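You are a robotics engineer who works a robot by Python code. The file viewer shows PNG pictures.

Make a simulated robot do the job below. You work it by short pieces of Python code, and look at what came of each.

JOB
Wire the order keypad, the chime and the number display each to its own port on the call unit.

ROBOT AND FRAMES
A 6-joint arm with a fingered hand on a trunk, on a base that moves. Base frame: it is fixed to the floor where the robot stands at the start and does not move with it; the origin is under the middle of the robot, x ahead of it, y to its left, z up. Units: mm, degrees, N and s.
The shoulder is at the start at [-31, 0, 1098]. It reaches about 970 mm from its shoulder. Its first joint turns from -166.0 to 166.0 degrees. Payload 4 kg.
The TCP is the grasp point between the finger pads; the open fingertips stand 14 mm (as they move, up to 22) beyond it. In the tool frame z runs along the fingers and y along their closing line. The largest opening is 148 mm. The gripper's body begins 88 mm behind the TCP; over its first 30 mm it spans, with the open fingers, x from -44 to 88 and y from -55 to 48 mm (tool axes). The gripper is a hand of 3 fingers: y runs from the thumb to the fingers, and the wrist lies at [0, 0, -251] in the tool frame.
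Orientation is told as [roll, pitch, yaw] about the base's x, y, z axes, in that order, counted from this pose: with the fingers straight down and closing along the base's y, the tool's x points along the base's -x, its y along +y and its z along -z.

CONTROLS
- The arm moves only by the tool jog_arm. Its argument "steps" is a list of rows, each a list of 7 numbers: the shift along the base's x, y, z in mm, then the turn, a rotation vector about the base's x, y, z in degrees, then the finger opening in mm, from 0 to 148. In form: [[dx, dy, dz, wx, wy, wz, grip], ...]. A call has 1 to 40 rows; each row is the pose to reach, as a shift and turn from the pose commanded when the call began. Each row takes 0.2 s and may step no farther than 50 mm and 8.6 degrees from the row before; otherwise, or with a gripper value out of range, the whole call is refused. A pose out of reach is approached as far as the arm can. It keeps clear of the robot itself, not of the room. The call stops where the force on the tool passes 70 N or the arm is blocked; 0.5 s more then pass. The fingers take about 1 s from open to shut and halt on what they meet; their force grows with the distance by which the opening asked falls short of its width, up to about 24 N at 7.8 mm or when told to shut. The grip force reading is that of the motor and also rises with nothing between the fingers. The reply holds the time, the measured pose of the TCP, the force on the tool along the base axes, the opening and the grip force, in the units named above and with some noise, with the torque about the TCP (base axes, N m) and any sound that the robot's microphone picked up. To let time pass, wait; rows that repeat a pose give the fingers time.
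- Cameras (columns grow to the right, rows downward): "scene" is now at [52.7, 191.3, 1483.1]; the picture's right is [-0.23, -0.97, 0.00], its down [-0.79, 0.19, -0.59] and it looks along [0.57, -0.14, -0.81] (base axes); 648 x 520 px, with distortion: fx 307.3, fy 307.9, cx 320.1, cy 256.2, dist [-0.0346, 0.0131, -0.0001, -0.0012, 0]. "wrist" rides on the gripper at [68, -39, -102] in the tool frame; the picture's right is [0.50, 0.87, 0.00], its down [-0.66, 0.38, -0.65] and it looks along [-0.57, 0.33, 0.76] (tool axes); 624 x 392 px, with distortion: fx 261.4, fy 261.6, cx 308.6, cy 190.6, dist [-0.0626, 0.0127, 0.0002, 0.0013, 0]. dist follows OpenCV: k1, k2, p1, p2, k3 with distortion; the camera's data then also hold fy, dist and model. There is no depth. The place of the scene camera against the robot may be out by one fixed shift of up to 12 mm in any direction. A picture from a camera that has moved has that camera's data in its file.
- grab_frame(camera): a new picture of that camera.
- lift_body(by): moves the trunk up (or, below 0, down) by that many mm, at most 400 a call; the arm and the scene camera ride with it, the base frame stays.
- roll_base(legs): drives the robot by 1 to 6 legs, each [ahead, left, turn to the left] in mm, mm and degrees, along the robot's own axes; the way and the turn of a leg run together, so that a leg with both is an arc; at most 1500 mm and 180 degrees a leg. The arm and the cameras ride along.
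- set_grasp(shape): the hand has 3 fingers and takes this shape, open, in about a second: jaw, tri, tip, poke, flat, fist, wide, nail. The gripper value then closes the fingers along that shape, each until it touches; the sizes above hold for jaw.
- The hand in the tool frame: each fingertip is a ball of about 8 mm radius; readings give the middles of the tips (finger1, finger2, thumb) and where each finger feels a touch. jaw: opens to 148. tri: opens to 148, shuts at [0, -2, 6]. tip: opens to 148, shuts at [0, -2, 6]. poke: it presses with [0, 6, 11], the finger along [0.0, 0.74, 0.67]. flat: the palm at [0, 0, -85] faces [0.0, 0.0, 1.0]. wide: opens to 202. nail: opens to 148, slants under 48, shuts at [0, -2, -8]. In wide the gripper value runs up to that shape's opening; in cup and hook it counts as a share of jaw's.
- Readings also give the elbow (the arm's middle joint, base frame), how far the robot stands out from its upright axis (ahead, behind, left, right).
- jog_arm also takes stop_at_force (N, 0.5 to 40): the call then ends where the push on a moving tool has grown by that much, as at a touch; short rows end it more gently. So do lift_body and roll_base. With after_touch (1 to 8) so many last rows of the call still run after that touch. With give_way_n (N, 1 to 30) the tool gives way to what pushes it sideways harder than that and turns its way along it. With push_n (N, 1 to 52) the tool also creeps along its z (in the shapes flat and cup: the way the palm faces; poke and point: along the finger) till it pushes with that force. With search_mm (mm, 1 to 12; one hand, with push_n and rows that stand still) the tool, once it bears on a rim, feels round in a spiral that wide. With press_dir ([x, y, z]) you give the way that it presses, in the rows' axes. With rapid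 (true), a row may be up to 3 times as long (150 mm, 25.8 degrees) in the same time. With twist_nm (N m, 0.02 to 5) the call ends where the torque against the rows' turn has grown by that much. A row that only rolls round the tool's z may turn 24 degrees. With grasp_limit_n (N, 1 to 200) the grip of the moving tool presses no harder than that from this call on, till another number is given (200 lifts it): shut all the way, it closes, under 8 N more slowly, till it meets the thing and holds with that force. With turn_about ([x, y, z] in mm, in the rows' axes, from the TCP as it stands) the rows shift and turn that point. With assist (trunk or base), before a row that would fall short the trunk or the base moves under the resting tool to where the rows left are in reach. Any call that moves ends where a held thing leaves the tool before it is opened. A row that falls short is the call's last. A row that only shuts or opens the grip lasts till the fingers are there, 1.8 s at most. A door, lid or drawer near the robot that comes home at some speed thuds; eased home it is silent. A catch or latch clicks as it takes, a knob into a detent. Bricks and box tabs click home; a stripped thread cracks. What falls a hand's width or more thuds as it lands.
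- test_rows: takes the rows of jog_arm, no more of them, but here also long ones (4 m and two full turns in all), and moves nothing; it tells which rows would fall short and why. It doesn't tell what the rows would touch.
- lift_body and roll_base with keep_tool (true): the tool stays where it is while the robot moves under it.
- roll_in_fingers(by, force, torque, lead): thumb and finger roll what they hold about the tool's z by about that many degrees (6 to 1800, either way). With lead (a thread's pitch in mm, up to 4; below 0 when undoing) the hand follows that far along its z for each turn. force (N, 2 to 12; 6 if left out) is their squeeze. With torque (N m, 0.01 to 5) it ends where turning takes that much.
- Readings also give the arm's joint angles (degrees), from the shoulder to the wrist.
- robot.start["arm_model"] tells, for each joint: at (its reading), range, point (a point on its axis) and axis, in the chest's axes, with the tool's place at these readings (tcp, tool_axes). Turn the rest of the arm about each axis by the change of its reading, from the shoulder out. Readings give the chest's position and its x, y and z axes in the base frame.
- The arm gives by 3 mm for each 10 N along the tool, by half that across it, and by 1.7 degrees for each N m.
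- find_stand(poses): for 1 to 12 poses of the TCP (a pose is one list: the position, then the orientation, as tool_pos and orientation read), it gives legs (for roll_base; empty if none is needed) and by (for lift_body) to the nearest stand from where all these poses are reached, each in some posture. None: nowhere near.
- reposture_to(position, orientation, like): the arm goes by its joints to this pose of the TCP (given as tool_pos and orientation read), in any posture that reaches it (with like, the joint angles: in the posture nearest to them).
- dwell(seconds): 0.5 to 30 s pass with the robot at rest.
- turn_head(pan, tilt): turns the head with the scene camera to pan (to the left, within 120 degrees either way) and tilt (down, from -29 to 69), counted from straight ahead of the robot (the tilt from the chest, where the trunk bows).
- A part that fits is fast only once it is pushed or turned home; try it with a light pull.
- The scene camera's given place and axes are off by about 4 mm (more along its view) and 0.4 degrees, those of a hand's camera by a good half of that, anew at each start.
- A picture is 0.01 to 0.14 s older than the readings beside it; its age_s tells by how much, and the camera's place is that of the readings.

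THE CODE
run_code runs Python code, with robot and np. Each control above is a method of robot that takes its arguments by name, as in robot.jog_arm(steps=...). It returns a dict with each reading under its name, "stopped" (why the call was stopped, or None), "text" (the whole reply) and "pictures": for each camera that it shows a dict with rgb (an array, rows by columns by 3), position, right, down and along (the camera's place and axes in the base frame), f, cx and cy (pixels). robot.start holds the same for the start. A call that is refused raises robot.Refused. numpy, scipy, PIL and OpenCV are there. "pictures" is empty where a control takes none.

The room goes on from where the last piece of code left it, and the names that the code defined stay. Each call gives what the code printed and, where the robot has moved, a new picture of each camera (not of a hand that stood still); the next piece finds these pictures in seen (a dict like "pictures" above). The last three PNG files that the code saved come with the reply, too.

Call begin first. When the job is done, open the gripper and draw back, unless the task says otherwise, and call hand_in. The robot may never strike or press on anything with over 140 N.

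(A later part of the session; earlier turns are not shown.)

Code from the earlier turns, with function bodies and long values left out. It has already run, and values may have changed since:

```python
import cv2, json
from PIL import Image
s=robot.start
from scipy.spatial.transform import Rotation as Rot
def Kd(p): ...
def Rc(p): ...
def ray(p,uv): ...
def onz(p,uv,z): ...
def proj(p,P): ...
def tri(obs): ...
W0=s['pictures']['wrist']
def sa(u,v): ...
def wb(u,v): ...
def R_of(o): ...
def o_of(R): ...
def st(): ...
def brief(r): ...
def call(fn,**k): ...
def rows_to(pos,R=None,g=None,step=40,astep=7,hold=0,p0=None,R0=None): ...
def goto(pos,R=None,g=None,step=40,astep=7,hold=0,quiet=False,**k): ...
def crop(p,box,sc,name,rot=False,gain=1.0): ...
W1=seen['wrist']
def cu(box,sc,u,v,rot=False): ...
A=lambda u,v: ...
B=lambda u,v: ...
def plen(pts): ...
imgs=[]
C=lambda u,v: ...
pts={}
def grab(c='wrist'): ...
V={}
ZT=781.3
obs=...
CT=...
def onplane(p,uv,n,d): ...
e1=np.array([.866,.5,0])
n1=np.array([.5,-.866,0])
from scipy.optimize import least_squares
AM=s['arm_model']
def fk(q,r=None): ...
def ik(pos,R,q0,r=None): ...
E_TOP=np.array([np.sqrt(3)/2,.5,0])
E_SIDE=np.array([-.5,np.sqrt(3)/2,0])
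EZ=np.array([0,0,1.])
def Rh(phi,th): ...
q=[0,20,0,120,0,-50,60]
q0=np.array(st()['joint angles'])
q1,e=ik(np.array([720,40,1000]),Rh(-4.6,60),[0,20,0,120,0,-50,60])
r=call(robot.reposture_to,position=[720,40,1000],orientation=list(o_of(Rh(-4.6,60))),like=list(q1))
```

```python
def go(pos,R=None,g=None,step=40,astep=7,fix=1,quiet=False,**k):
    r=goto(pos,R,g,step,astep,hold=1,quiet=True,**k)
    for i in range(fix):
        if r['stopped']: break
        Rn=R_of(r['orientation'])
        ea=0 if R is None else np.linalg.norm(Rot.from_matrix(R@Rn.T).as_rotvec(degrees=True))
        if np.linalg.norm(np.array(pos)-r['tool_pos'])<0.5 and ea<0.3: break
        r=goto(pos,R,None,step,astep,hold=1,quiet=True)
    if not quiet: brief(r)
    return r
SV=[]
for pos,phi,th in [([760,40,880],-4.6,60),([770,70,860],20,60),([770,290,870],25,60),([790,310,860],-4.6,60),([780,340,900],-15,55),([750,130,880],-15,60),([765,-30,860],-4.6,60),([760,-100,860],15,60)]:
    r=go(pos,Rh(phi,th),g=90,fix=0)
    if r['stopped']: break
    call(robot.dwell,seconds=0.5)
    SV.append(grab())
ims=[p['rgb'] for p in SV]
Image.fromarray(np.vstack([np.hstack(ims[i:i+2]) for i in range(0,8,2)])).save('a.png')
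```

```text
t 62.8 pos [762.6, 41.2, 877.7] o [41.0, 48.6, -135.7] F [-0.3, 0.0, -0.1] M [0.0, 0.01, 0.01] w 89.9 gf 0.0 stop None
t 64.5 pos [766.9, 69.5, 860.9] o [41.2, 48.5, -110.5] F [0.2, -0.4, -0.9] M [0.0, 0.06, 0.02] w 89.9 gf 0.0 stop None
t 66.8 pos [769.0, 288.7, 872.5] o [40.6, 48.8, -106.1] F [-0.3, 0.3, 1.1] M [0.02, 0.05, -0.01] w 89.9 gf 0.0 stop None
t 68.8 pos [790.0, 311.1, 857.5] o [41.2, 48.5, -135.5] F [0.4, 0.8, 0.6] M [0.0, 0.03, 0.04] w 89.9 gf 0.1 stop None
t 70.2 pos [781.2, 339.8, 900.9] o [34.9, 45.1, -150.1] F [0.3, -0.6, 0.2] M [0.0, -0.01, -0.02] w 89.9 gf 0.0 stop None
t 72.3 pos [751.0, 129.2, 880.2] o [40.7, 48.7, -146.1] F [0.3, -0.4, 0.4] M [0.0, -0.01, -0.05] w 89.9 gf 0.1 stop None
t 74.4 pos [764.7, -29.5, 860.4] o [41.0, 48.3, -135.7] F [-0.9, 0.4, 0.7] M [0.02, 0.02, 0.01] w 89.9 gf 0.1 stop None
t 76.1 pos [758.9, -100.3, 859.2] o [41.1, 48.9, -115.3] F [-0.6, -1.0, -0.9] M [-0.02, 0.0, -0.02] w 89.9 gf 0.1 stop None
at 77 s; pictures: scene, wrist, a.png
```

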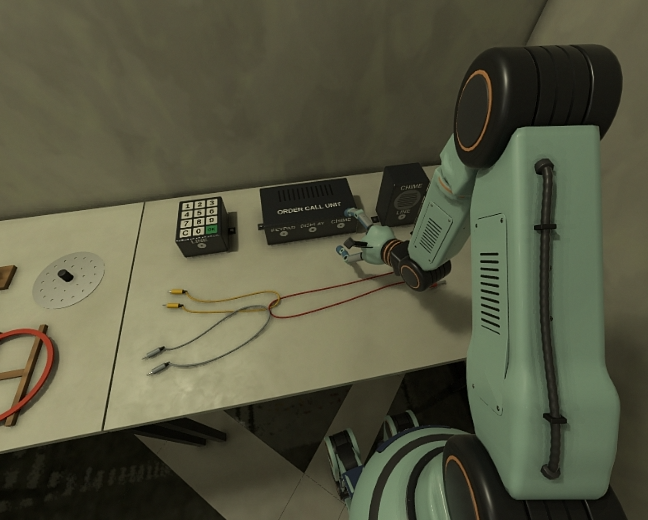

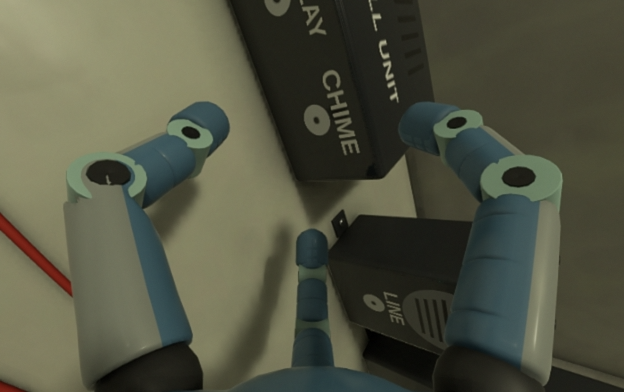

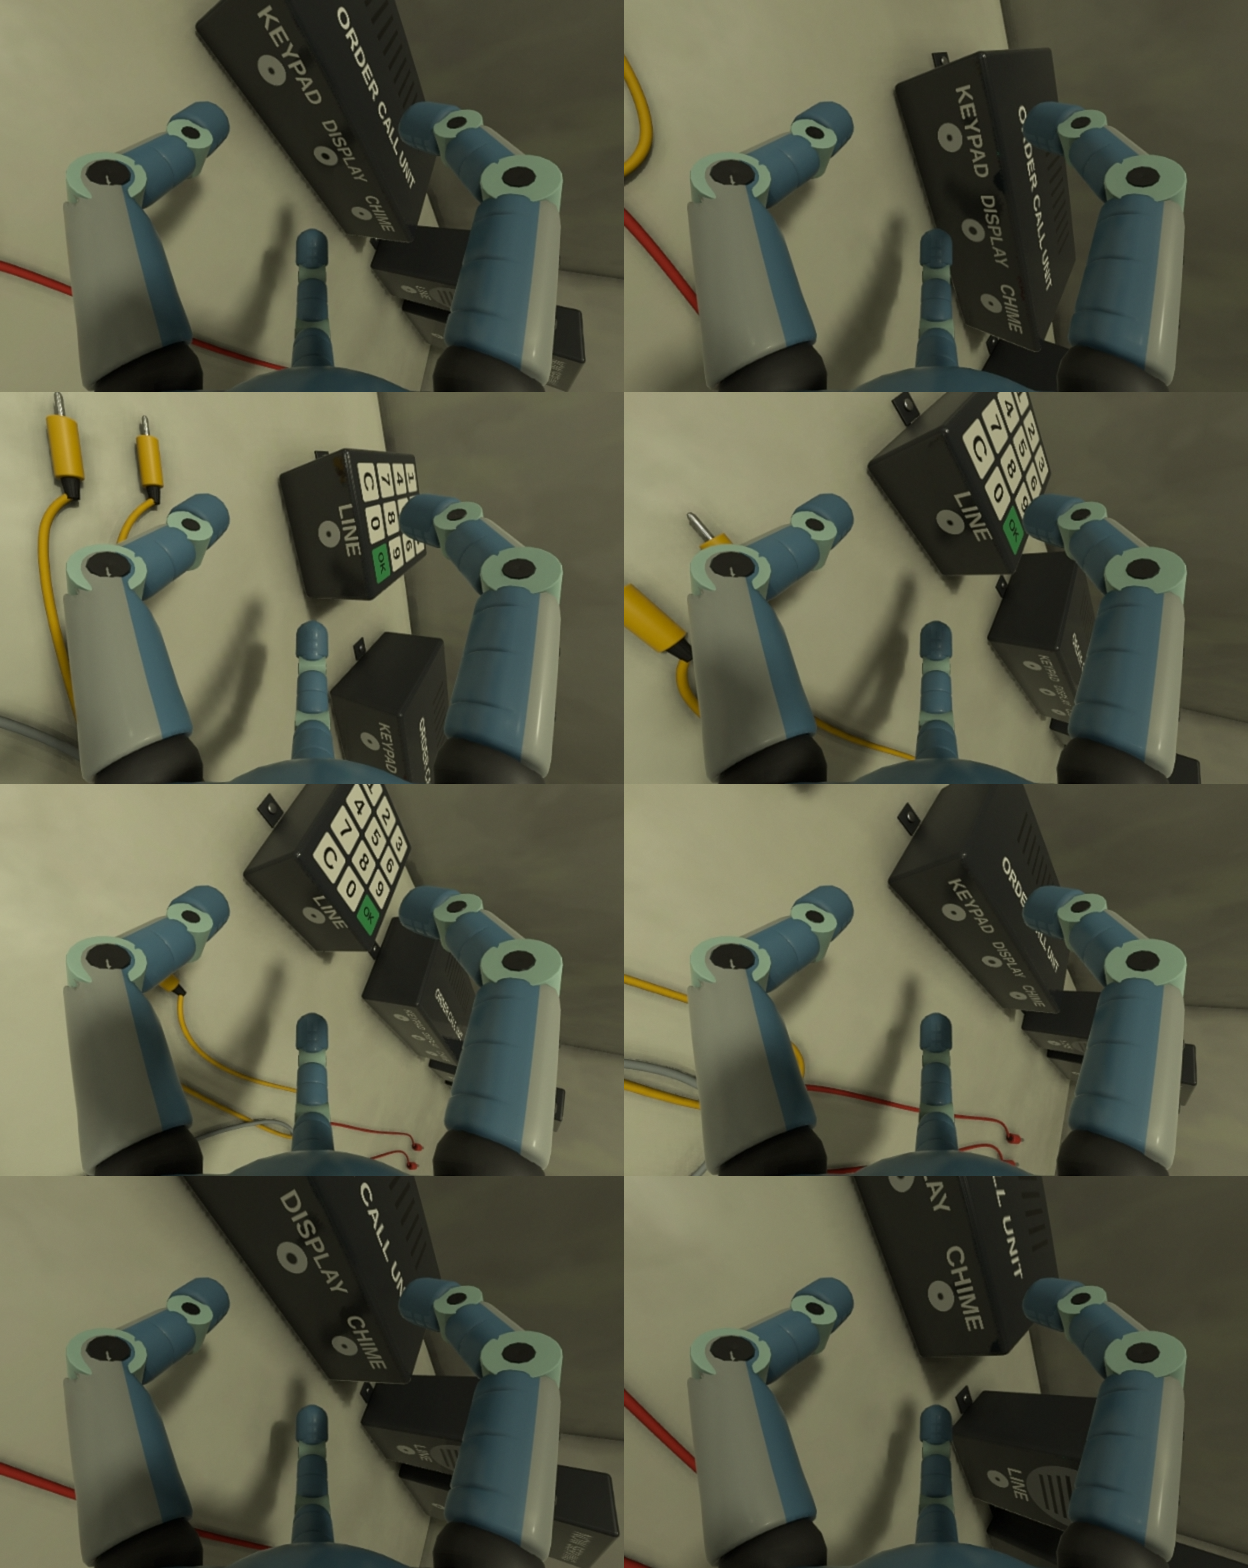

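```python
from scipy import ndimage as ndi
def ring(p,uv,rad=20):
    # centre of the bright ring (outer outline, ellipse) near uv
    g=p['rgb'].astype(np.float32).mean(2); u,v=int(round(uv[0])),int(round(uv[1])); sc=8
    pt=cv2.getRectSubPix(g,(2*rad+1,2*rad+1),(u,v)); big=cv2.resize(pt,None,fx=sc,fy=sc,interpolation=cv2.INTER_CUBIC)
    c=big.shape[0]//2; hi=np.percentile(big[c-5*sc:c+5*sc,c-5*sc:c+5*sc],80); lo=np.percentile(big,25)
    m=big>(hi+lo)/2; m=ndi.binary_fill_holes(m); m=ndi.binary_opening(m,iterations=14)
    lab,n=ndi.label(m); l=lab[c,c]
    if l==0: return None
    cnt=max(cv2.findContours((lab==l).astype(np.uint8),cv2.RETR_EXTERNAL,cv2.CHAIN_APPROX_NONE)[0],key=len)
    (x,y),(a,b),an=cv2.fitEllipse(cnt)
    return np.array([u-rad+(x+.5)/sc-.5,v-rad+(y+.5)/sc-.5]),a/sc,b/sc
man={0:{'UK':(271,69),'UD':(325,155),'UC':(361,213)},1:{'UK':(326,136),'UD':(349,230),'UC':(367,304)},2:{'KP':(329,141),'UK':(370,349)},3:{'KP':(326,130),'UK':(407,274)},4:{'KP':(314,131)},5:{'UK':(330,128),'UD':(367,178),'UC':(394,212)},6:{'UD':(291,81),'UC':(343,169),'CH':(405,274)},7:{'UC':(317,120),'CH':(373,302)}}
OB={}
for i,d in man.items():
    for n,uv in d.items():
        q=ring(SV[i],uv)
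        if q is None: print('none',i,n); continue
        OB.setdefault(n,[]).append((SV[i],q[0])); 
PORT={}
for n,o in OB.items():
    X,e=tri(o); PORT[n]=X; print(n,X,e)
NF=np.array([np.cos(np.radians(-4.6)),np.sin(np.radians(-4.6)),0]); NL=np.cross(EZ,NF)
def rect(p,P,half=20,sc=10,gain=1.6):
    a=(np.arange(2*half*sc)+.5)/sc-half
    U,Vv=np.meshgrid(a,a); X=P[None,None]-U[...,None]*NL-Vv[...,None]*EZ
    m=proj(p,X.reshape(-1,3)).reshape(U.shape+(2,)).astype(np.float32)
    return np.clip(cv2.remap(p['rgb'],m[...,0],m[...,1],cv2.INTER_CUBIC)*gain,0,255).astype(np.uint8)
Image.fromarray(np.vstack([np.hstack([rect(SV[2],PORT['KP']),rect(SV[1],PORT['UK']),rect(SV[6],PORT['UD']),rect(SV[7],PORT['UC'])]),np.hstack([rect(SV[3],PORT['KP']),rect(SV[0],PORT['UK']),rect(SV[1],PORT['UD']),rect(SV[7],PORT['CH'])])])).save('a.png')
crop(SV[2],(20,0,200,130),8,'b.png',gain=1.2)
```

```text
UK [834.7  69.9 827.2] [array([-0.5, -0.2]), array([-1.3,  0.6]), array([0.7, 0.5]), array([-0.1, -0.2]), array([ 0.4, -0.6])]
UD [827.2  -9.6 827.8] [array([0.1, 0. ]), array([-0.5,  0.6]), array([ 0.6, -0.5]), array([-0.7, -0.3])]
UC [820.7 -89.8 827.6] [array([0.4, 0.1]), array([0. , 0.7]), array([ 0.5, -0.6]), array([-0.2, -0.3]), array([-1.7,  0.2])]
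KP [853.3 288.8 827.7] [array([-0. , -0.1]), array([-0. ,  0.4]), array([ 0. , -0.2])]
CH [ 803.5 -264.6  829.4] [array([ 0.4, -0.1]), array([-0.5,  0. ])]
at 77 s; pictures: a.png, b.png
```

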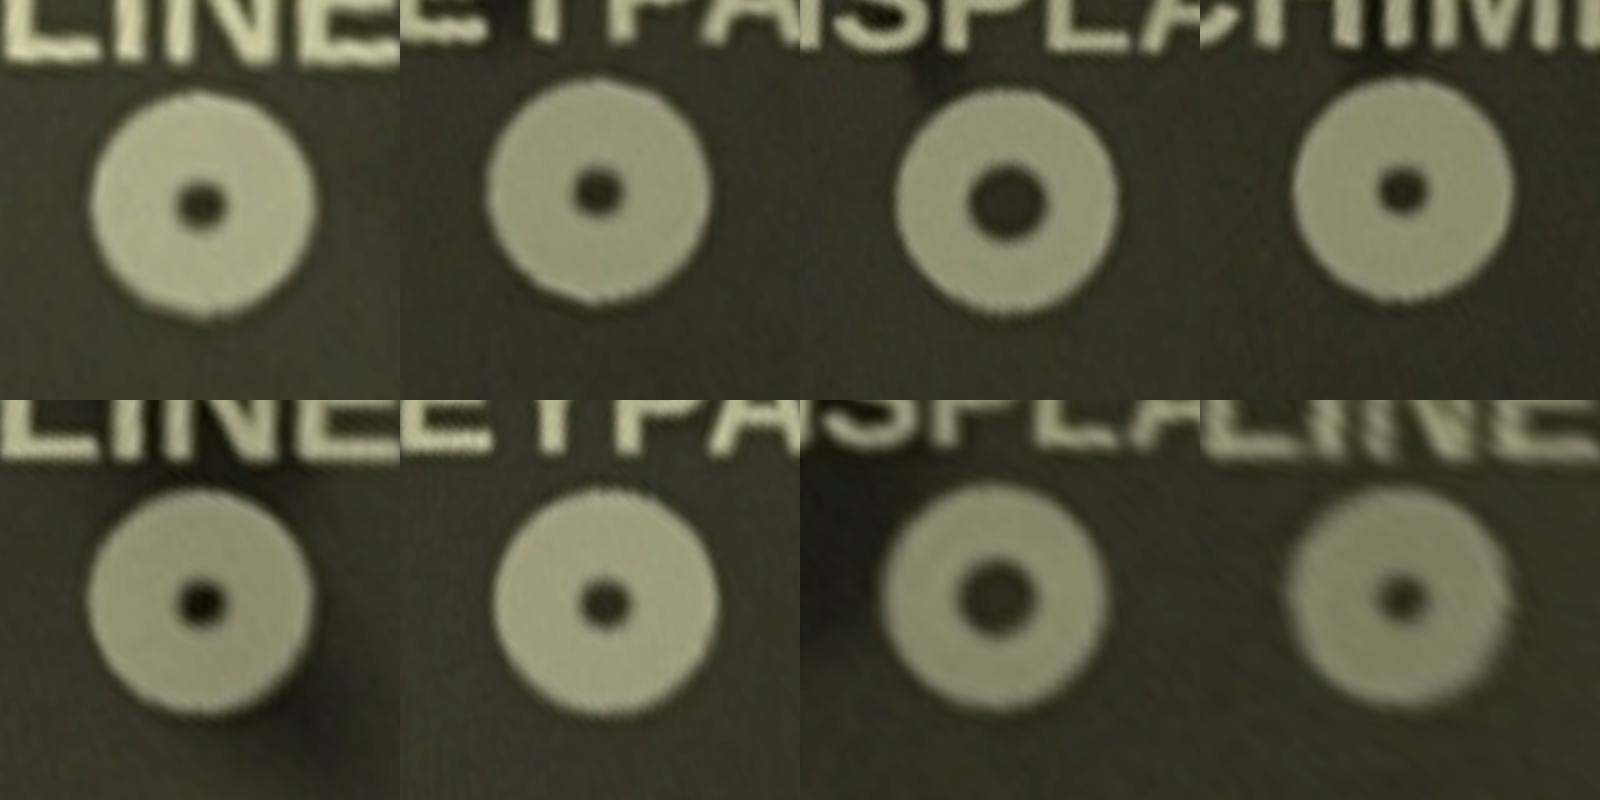

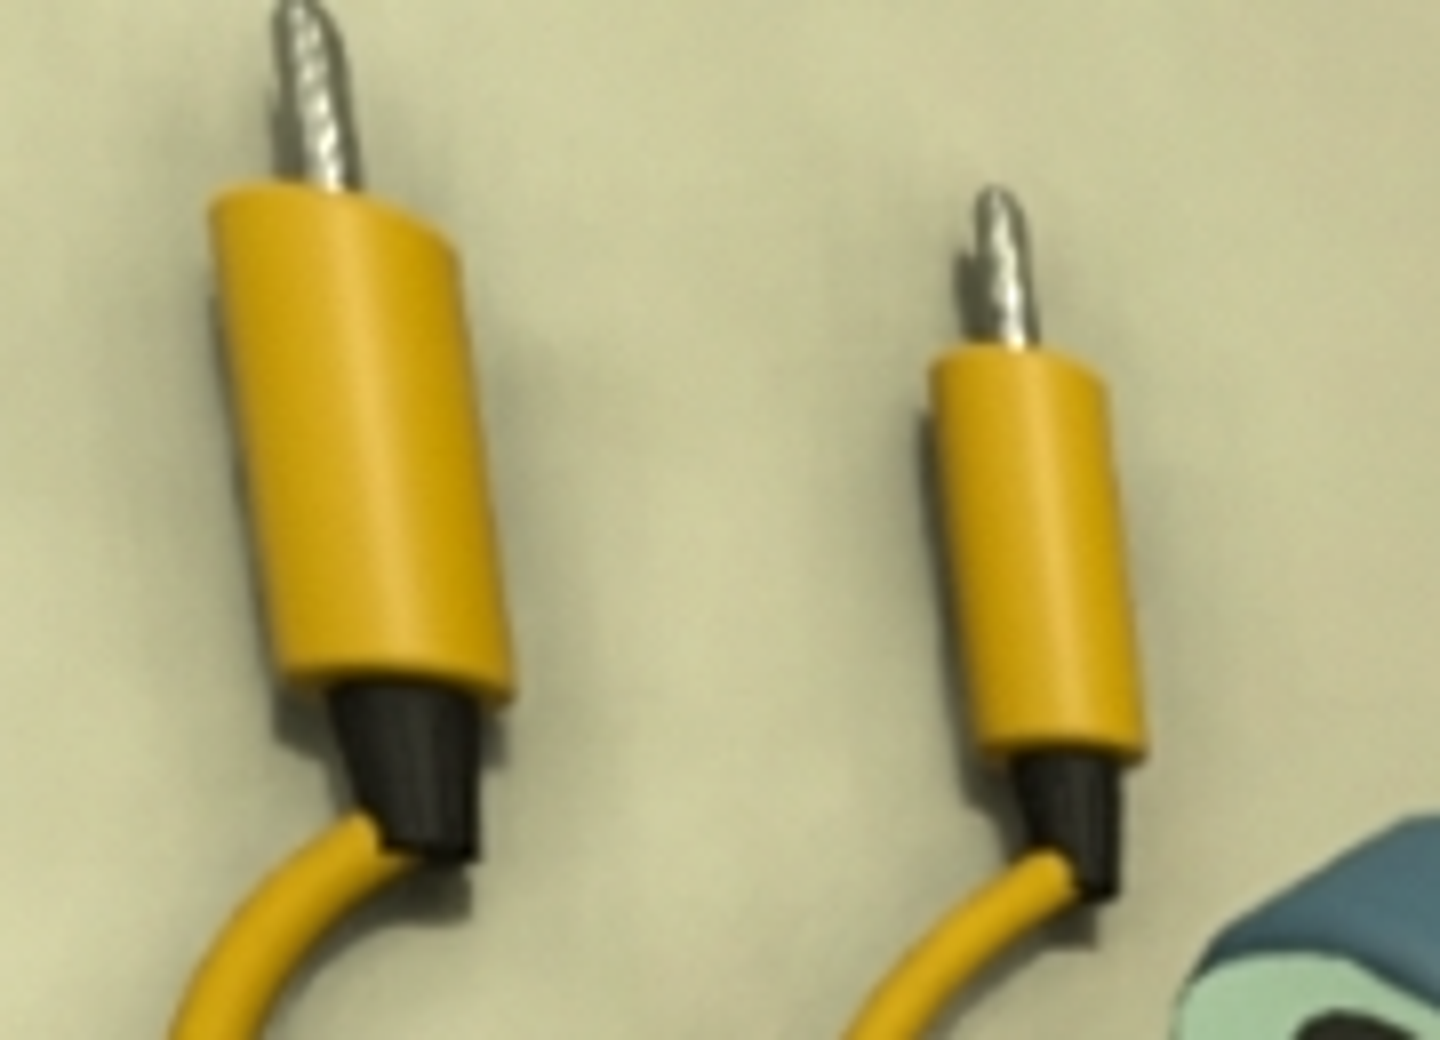

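```python
for p,d in [(V['x'],{'UK':(262,316),'UD':(186,309)}),(V['r_a'],{'CH':(353,319),'DISP':(208,342)}),(W1,{'DISP':(241,239),'CH':(338,246),'UC':(418,250),'UD':(451,252)})]:
    for n,uv in d.items():
        q=ring(p,uv,rad=12 if p is W1 else 18)
        if q is not None and np.linalg.norm(q[0]-uv)<2.5: OB.setdefault(n,[]).append((p,q[0]))
        else: print('skip',n,q)
def corr(p,x):
    q=dict(p); R=Rc(p); U,_,Vt=np.linalg.svd(R); R=U@Vt
    q['position']=p['position']+R@x[:3]; R2=R@Rot.from_rotvec(np.radians(x[3:6])).as_matrix()
    q['right'],q['down'],q['along']=R2.T; return q
allo=dict(OB)
for n,o in obs.items(): allo[n]=[(p,np.array(C(*uv))) for p,uv in o]
names=list(allo)
X0=np.array([tri(allo[n])[0] for n in names])
def res(x):
    P=x[6:].reshape(-1,3); out=[x[:3]/2.5,x[3:6]/0.3]
    for n,X in zip(names,P):
        for p,uv in allo[n]: out.append((proj(corr(p,x[:6]),X)-uv)/(0.4 if n in OB else 0.8))
        if n not in OB: out.append([(X[2]-(ZT+7.15))/1.5])
    return np.concatenate(out)
sol=least_squares(res,np.r_[np.zeros(6),X0.ravel()],loss='soft_l1')
HE=sol.x[:6]; print(HE.round(2).tolist(),np.std(res(sol.x)),np.std(res(np.r_[np.zeros(6),X0.ravel()])))
for n,X in zip(names,sol.x[6:].reshape(-1,3)): print(n,X,round(X@NF,1),round(X@NL,1),[np.round(proj(corr(p,HE),X)-uv,1).tolist() for p,uv in allo[n]])
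go([700,100,900],Rh(20,60),fix=0)
go([640,330,870],Rh(70,55),fix=0); call(robot.dwell,seconds=.5); V['g_a']=grab()
go([600,370,860],Rh(110,55),fix=0); call(robot.dwell,seconds=.5); V['g_b']=grab()
Image.fromarray(np.vstack([V['g_a']['rgb'],V['g_b']['rgb']])).resize((1248,1568),Image.BICUBIC).save('a.png')
```

```text
skip UD (array([189.3, 309.5]), 12.46394157409668, 20.633413314819336)
[-1.7, -2.67, -0.28, -0.04, -0.06, -0.39] 0.7753948937375816 1.7604150376689407
UK [835.9  72.4 825.7] 827.4 139.2 [[0.1, -0.1], [-0.3, 0.7], [0.1, -0.2], [-0.7, 0.5], [0.4, -0.1], [0.4, 0.1]]
UD [828.7  -7.2 826.1] 826.6 59.3 [[0.2, 0.0], [-0.2, 0.2], [0.3, -0.0], [-0.1, -0.2], [-0.2, -0.5]]
UC [822.1 -87.2 826.2] 826.5 -21.0 [[0.3, 0.2], [-0.0, -0.0], [0.3, -0.1], [-0.0, -0.3], [-0.3, 0.0], [-0.1, -0.2]]
KP [854.8 291.3 825.6] 828.7 359.0 [[0.9, -0.1], [-0.2, 0.5], [-0.1, -0.2]]
CH [ 807.2 -266.7  826.2] 826.0 -201.1 [[-0.0, -0.3], [-0.3, 0.2], [0.1, 0.7], [-0.1, -0.3]]
DISP [ 789.9 -476.3  825.1] 825.5 -411.4 [[0.1, 0.2], [-0.1, -0.6]]
r1 tip [ 635.1 -307.3  788.7] 657.7 -255.4 [[-0.0, -0.5], [0.9, 1.0], [-0.1, 0.4], [-0.1, -0.3]]
r1 front [ 637.1 -278.2  788.3] 657.3 -226.2 [[-0.2, -0.2], [0.1, 1.1], [0.2, -0.1]]
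r1 back [ 636.4 -250.   790.5] 654.4 -198.2 [[-0.3, -0.3], [0.0, 1.0], [0.2, -0.5]]
r1 boot [ 638.2 -240.9  788.6] 655.5 -189.0 [[-1.2, -0.2], [-0.4, 1.1], [0.4, -0.7], [0.7, 0.4]]
r2 tip [ 595.8 -305.6  789. ] 618.3 -256.8 [[-0.1, -0.5], [0.4, 1.4], [-0.1, -0.1]]
r2 front [ 597.4 -276.5  788.3] 617.6 -227.7 [[-0.1, -0.5], [0.1, 1.3], [0.1, 0.1]]
r2 back [ 597.8 -248.2  790.1] 615.8 -199.5 [[-0.2, -0.2], [-0.0, 1.4], [0.1, -0.6]]
r2 boot [ 598.7 -239.2  788.9] 616.0 -190.4 [[-1.5, -0.4], [-0.5, 1.3], [0.5, -0.8], [0.6, 0.7]]
t 78.1 pos [699.5, 102.0, 900.5] o [41.3, 48.3, -111.0] F [-0.8, 0.0, 0.0] M [0.02, 0.0, -0.02] w 89.9 gf 0.1 stop None
t 80.3 pos [639.4, 330.9, 870.1] o [35.3, 45.2, -64.6] F [0.9, 0.7, 0.1] M [0.03, 0.01, -0.01] w 89.9 gf 0.0 stop None
t 82.4 pos [600.5, 366.9, 860.8] o [35.7, 45.1, -24.8] F [-0.3, 0.7, 0.1] M [0.01, 0.01, -0.03] w 89.9 gf 0.0 stop None
at 83 s; pictures: scene, wrist, a.png
```

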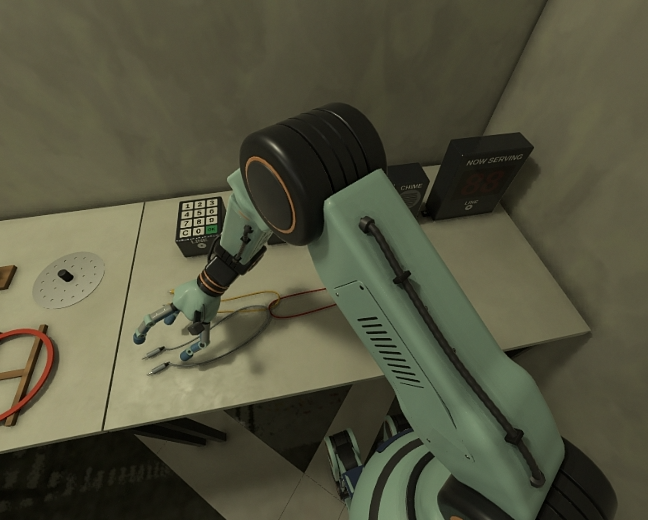

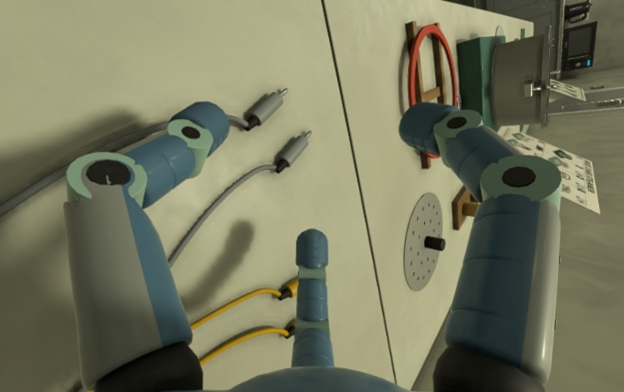

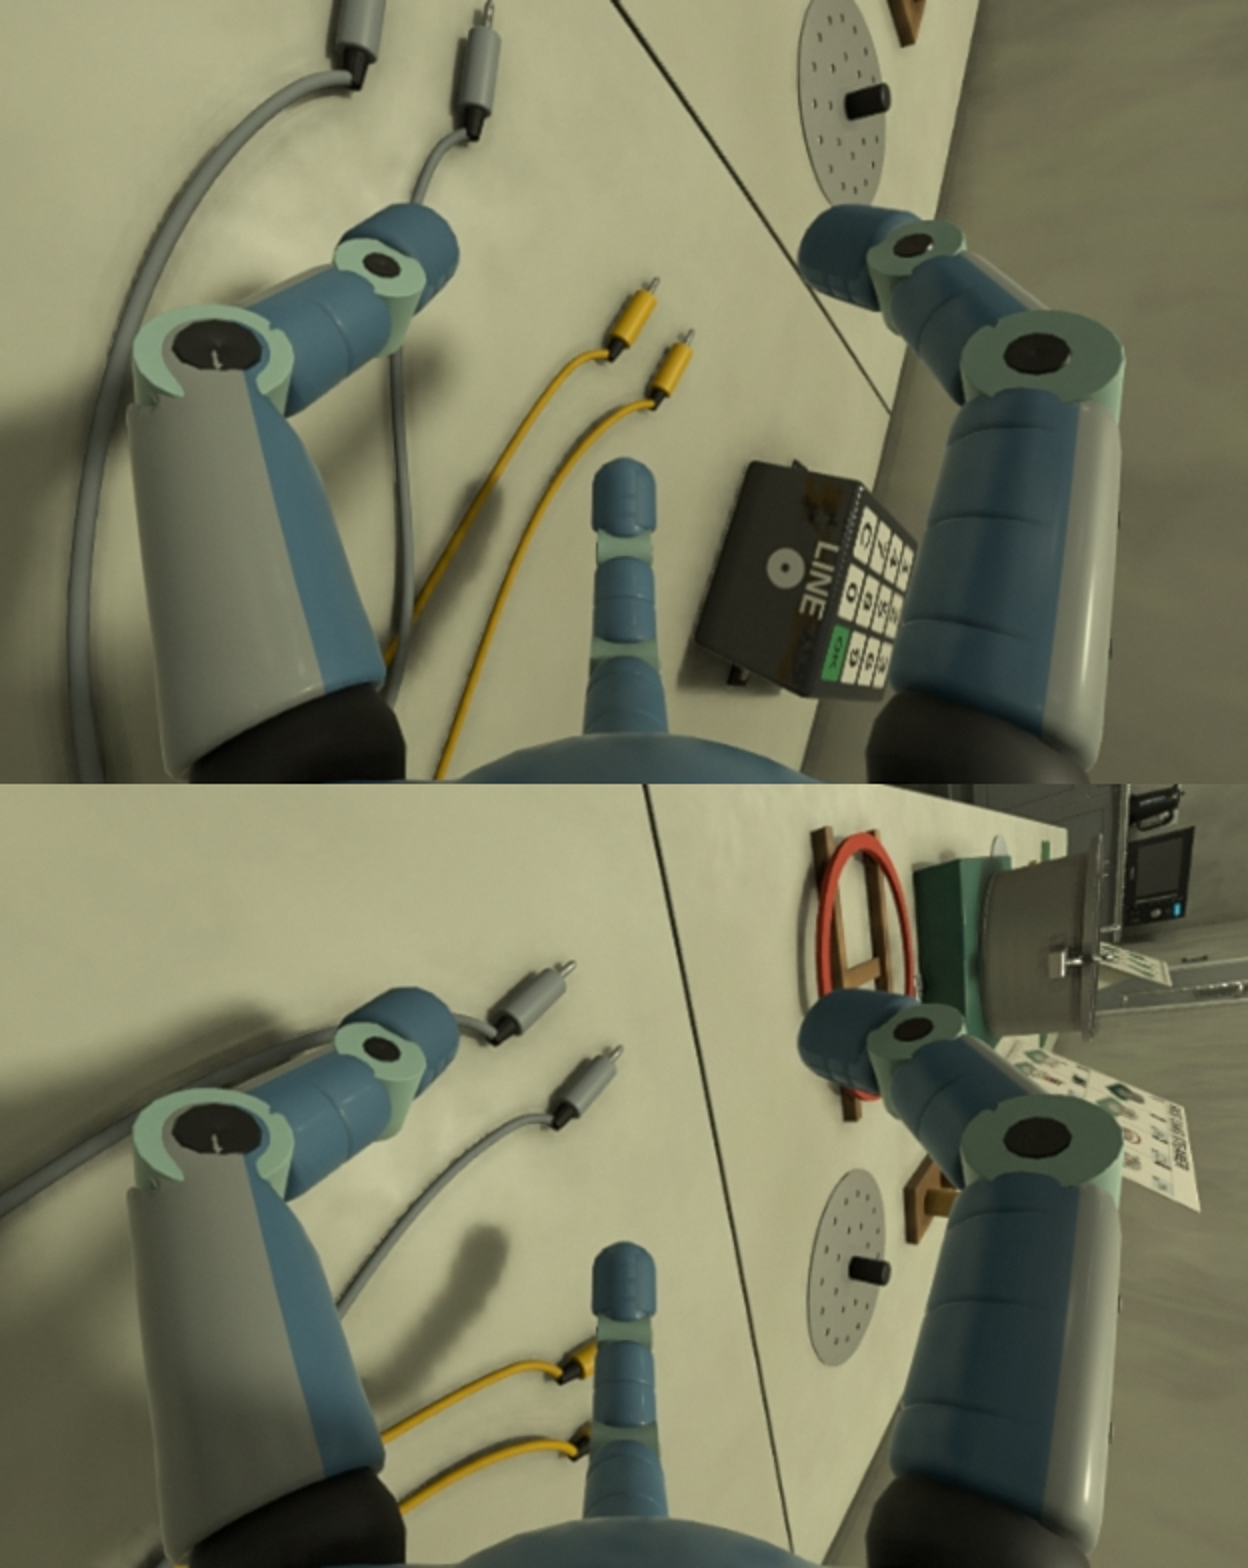

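```python
for n,X in zip(names,sol.x[6:].reshape(-1,3)):
    if n in OB: PORT[n]=X
    else: pts[n]=X
def cw(p): return corr(p,HE)
def top(p,c,z,half=50,sc=8,gain=1.2,grid=10):
    a=(np.arange(2*half*sc)+.5)/sc-half
    U,Vv=np.meshgrid(a,a); X=np.stack([c[0]-Vv,c[1]-U,np.full_like(U,z)],-1)
    m=proj(p,X.reshape(-1,3)).reshape(U.shape+(2,)).astype(np.float32)
    im=np.clip(cv2.remap(p['rgb'],m[...,0],m[...,1],cv2.INTER_CUBIC)*gain,0,255).astype(np.uint8)
    ov=im.copy()
    for x in range(int(np.ceil((c[0]-half)/grid))*grid,int(c[0]+half)+1,grid):
        v=int(round((c[0]-x+half)*sc)); cv2.line(ov,(0,v),(im.shape[1],v),(0,0,255),1); cv2.putText(im,str(x),(2,v-2),0,.45,(0,0,160),1)
    for y in range(int(np.ceil((c[1]-half)/grid))*grid,int(c[1]+half)+1,grid):
        u=int(round((c[1]-y+half)*sc)); cv2.line(ov,(u,0),(u,im.shape[0]),(0,0,255),1); cv2.putText(im,str(y),(u+2,12),0,.45,(0,0,160),1)
    return cv2.addWeighted(im,.8,ov,.2,0)
Image.fromarray(np.vstack([np.hstack([top(cw(V['g_a']),(590,420),ZT+6),top(cw(V['g_b']),(590,420),ZT+6)]),np.hstack([top(cw(V['g_a']),(735,380),ZT+6),top(cw(SV[2]),(735,380),ZT+6)])])).save('a.png')
```

```text
at 83 s; pictures: a.png
```

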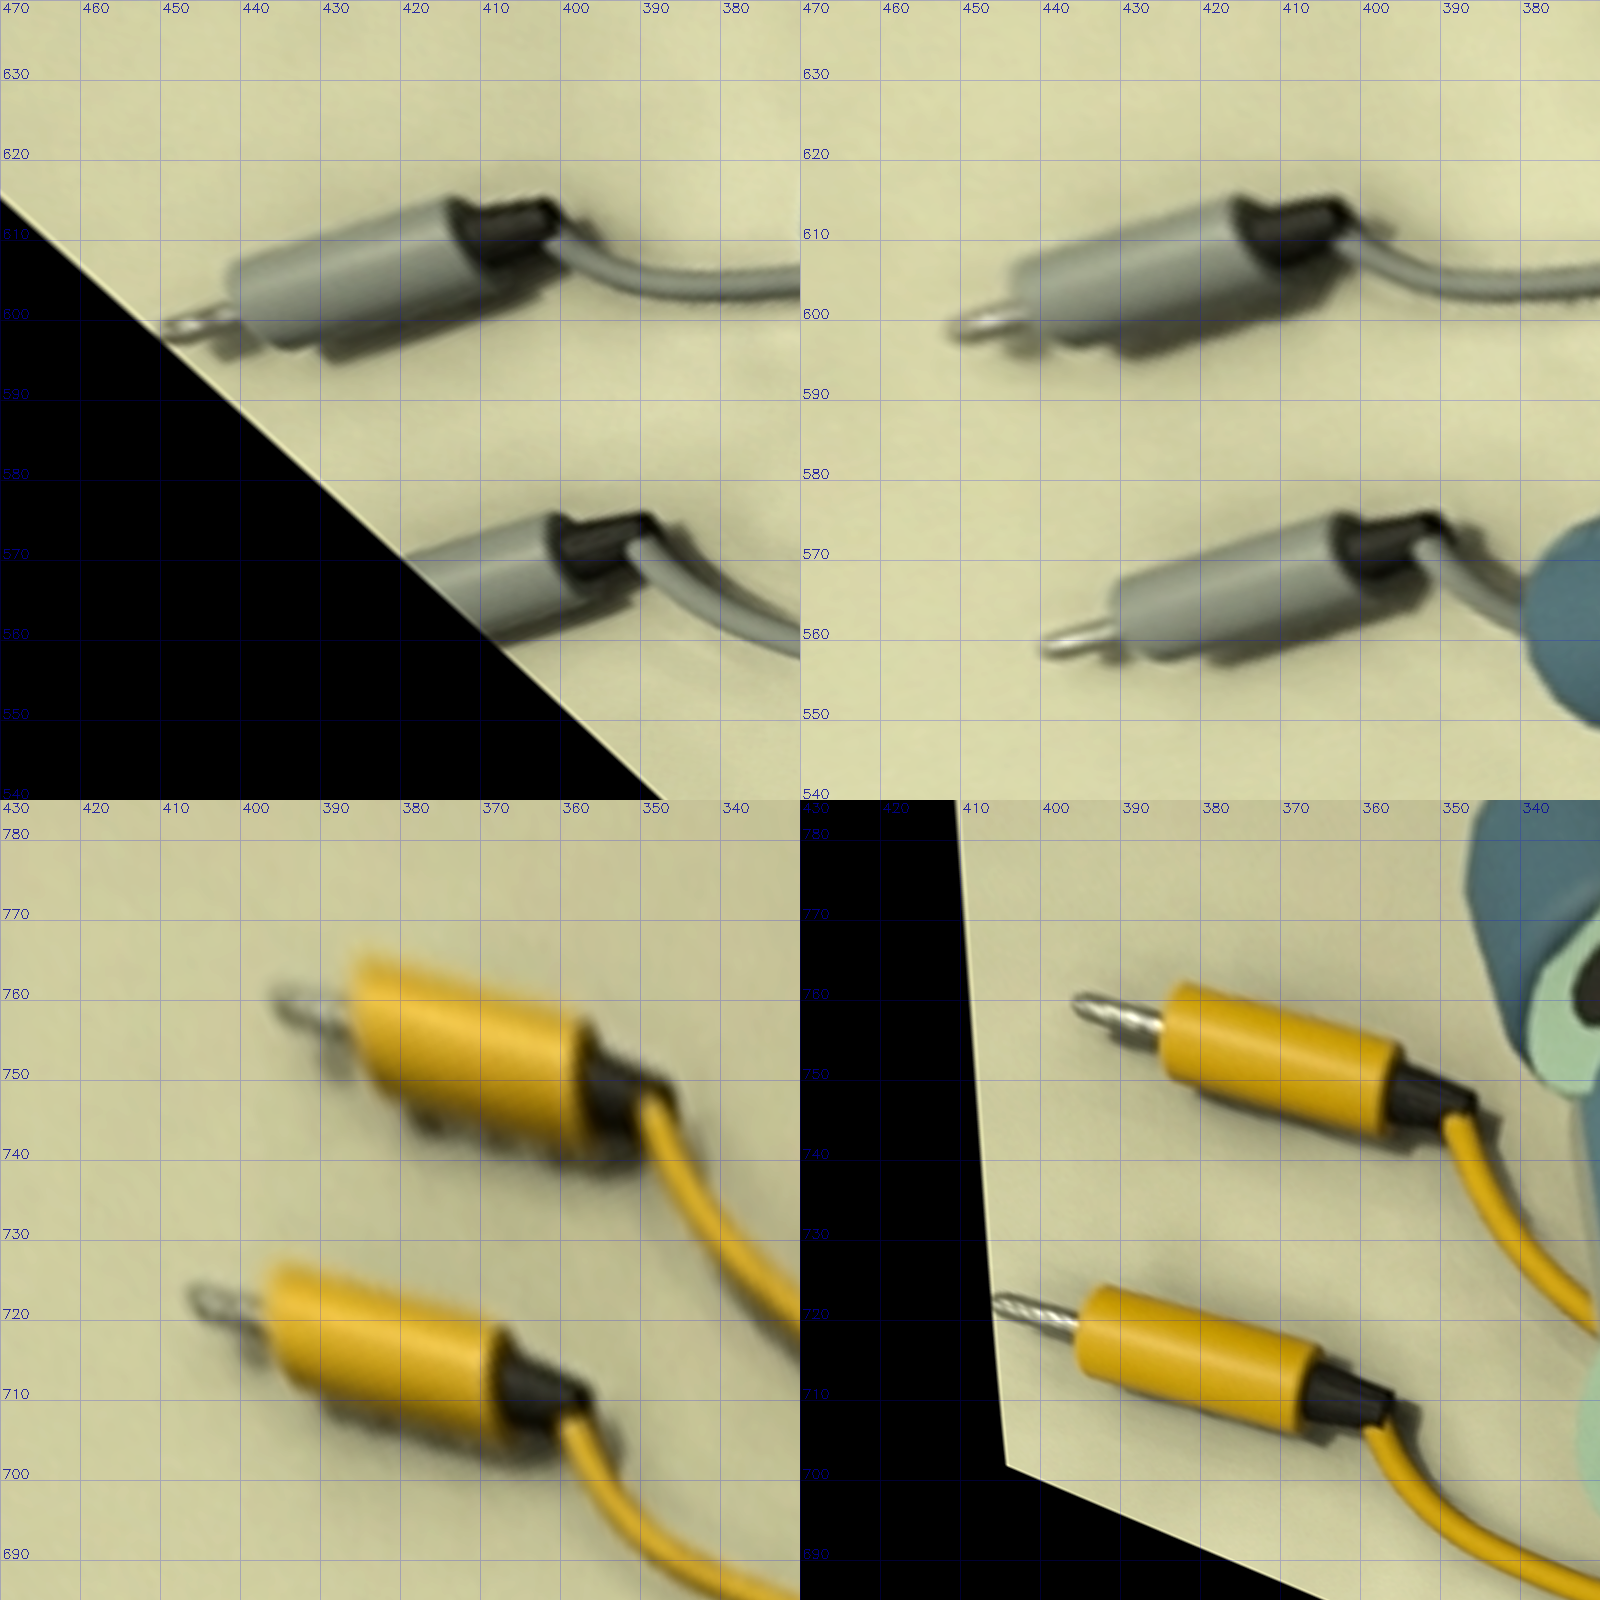

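```python
PHI=-4.85
NF=np.array([np.cos(np.radians(PHI)),np.sin(np.radians(PHI)),0]); NL=np.cross(EZ,NF)
def hd(phi): return np.array([np.cos(np.radians(phi)),np.sin(np.radians(phi)),0])
def pinch_t(rho): return -0.5*rho*E_TOP+6*EZ
def tcp_for(P,R,rho=15.1): return np.array(P,float)-R@pinch_t(rho)
TH=55
phi=76.; back=np.array([749.3,356.3,0]); Pp=back+8*hd(phi); Pp[2]=ZT+8
R=Rh(phi,TH)
print(ik(tcp_for(Pp,R),R,st()['joint angles']))
go(tcp_for(Pp+[0,0,70],R),R,g=21,fix=0)
go(tcp_for(Pp+[0,0,25],R),R,g=21,fix=2)
call(robot.dwell,seconds=.5); p=grab(); V['y1h']=p; print(st()['fingertips'],st()['gripper_width'])
Image.fromarray(top(cw(p),(750,370),ZT+5.4)).save('a.png')
crop(p,(190,40,450,260),5,'b.png')
```

```text
(array([-24.1,  54.8,   0. ,  91. , -73.6, -39.6,  89.5]), 0.0)
t 84.6 pos [751.5, 365.6, 867.4] o [35.1, 45.2, -58.9] F [0.5, 0.0, -0.7] M [0.01, -0.01, 0.05] w 20.0 gf 0.0 stop None
t 86.6 pos [750.9, 362.9, 825.1] o [35.2, 45.3, -59.3] F [0.6, 0.7, -0.7] M [-0.02, -0.01, 0.01] w 20.7 gf 0.0 stop None
[[16.4, 8.8, 5.8], [-16.6, 8.7, 6.0], [-0.2, -18.5, 5.4]] 20.7
at 87 s; pictures: scene, wrist, a.png, b.png
```

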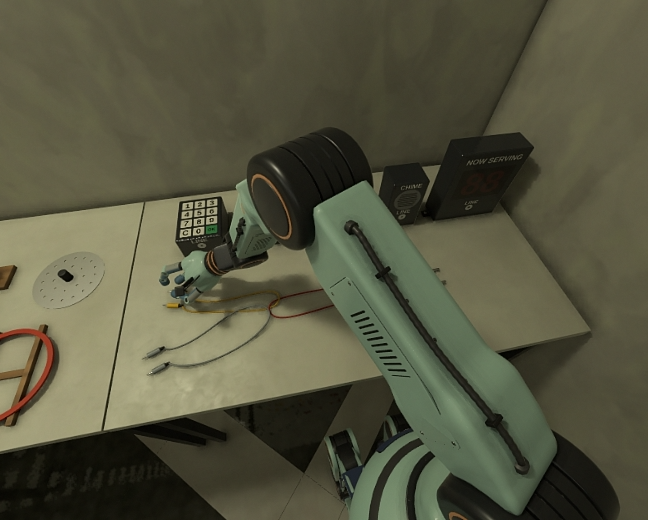

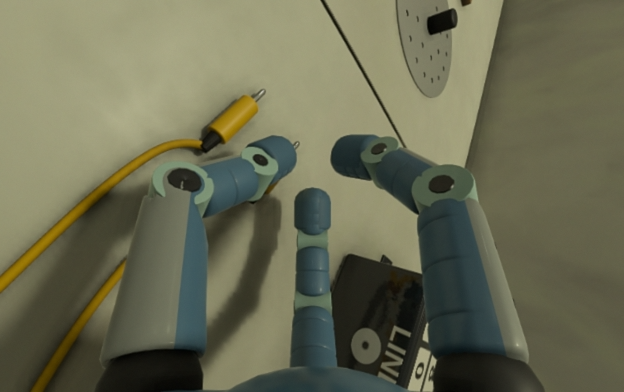

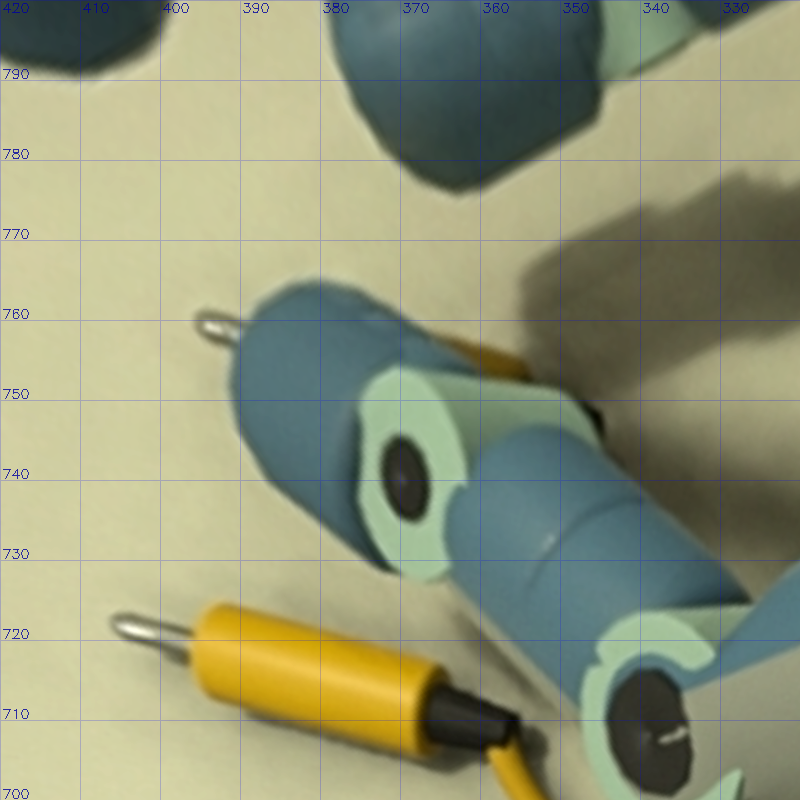

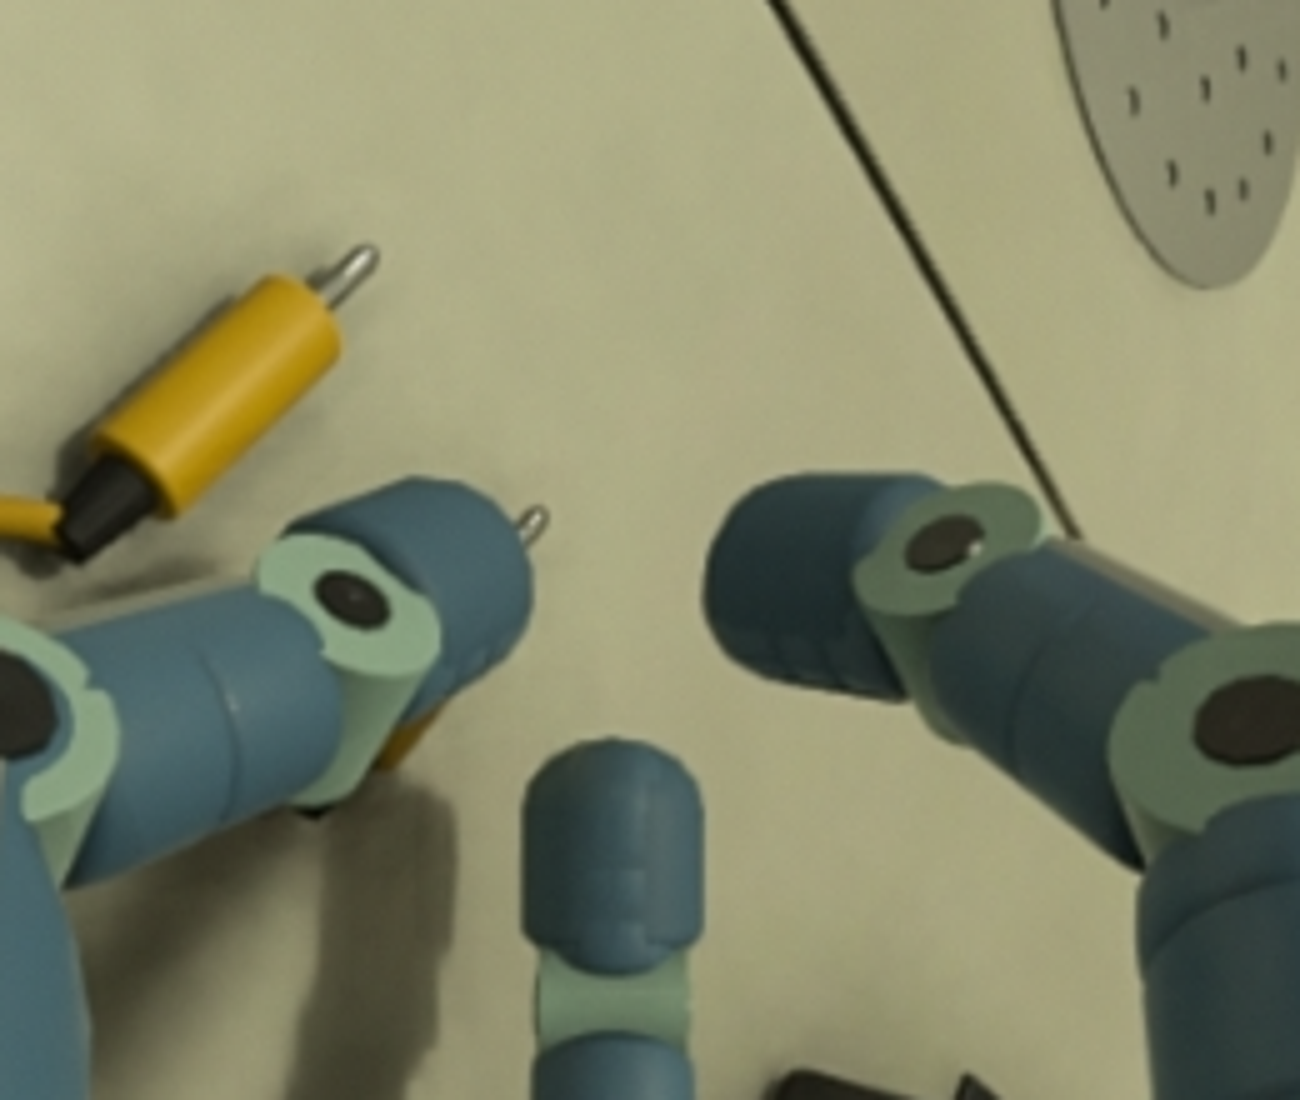

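```python
go(tcp_for(Pp+[0,0,14],R),R,g=24,fix=2)
r=goto(tcp_for(Pp+[0,0,-3],R),R,step=1.5,stop_at_force=2.5)
print(r['text'])
print('pinch',np.array(r['tool_pos'])+R_of(r['orientation'])@pinch_t(20),Pp)
p=grab(); crop(p,(190,40,450,260),5,'b.png')
```

```text
t 89.3 pos [751.1, 363.8, 812.1] o [35.7, 45.3, -58.9] F [-0.4, 0.3, 0.2] M [-0.03, -0.03, -0.01] w 23.4 gf 0.1 stop None
t 91.7 pos [752.9, 364.4, 801.8] o [35.7, 45.3, -59.2] F [-0.2, -0.6, 0.0] M [0.0, 0.0, -0.02] w 23.7 gf 0.1 stop stopped in row 10: the force on the tool changed by as much as was asked; the commanded pose now lies on the row's line, as far along as the tool got
time_s: 91.7
tool_pos: [752.9, 364.4, 801.8]
orientation: [35.7, 45.3, -59.2]
wrist_force: [-0.2, -0.6, 0.0]
moment: [0.0, 0.0, -0.02]
gripper_width: 23.7
gripper_force: 0.1
shape: jaw
fingertips: [[17.5, 9.5, 6.3], [-16.9, 10.1, 5.3], [0.4, -19.3, 5.6]]
touch: [-, -, [-4.4, -21.3, 15.2]]
joint angles: [-24.1, 54.5, 0.0, 91.1, -73.3, -39.5, 89.6]
elbow: [537.8, 73.6, 1235.9]
joints allow a turn about the tool's z of: [80.0, -260.0]
trunk travel left (down, up): [-250.0, 67.0]
robot x, y, heading: [244.8, -61.4, -0.3]
stands out: [553.0, 293.0, 453.0, 260.0]
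chest position: [184.4, -60.6, 1103.7]
chest axes: [[0.9881, -0.0026, -0.1541], [0.0026, 1.0, 0.0001], [0.1541, -0.0005, 0.9881]]
head pan, tilt: [-15.1, 54.9]
stopped in row 10: the force on the tool changed by as much as was asked; the commanded pose now lies on the row's line, as far along as the tool got
pinch [752.7 363.6 790.2] [751.2 364.1 789.3]
at 92 s; pictures: scene, wrist, b.png
```

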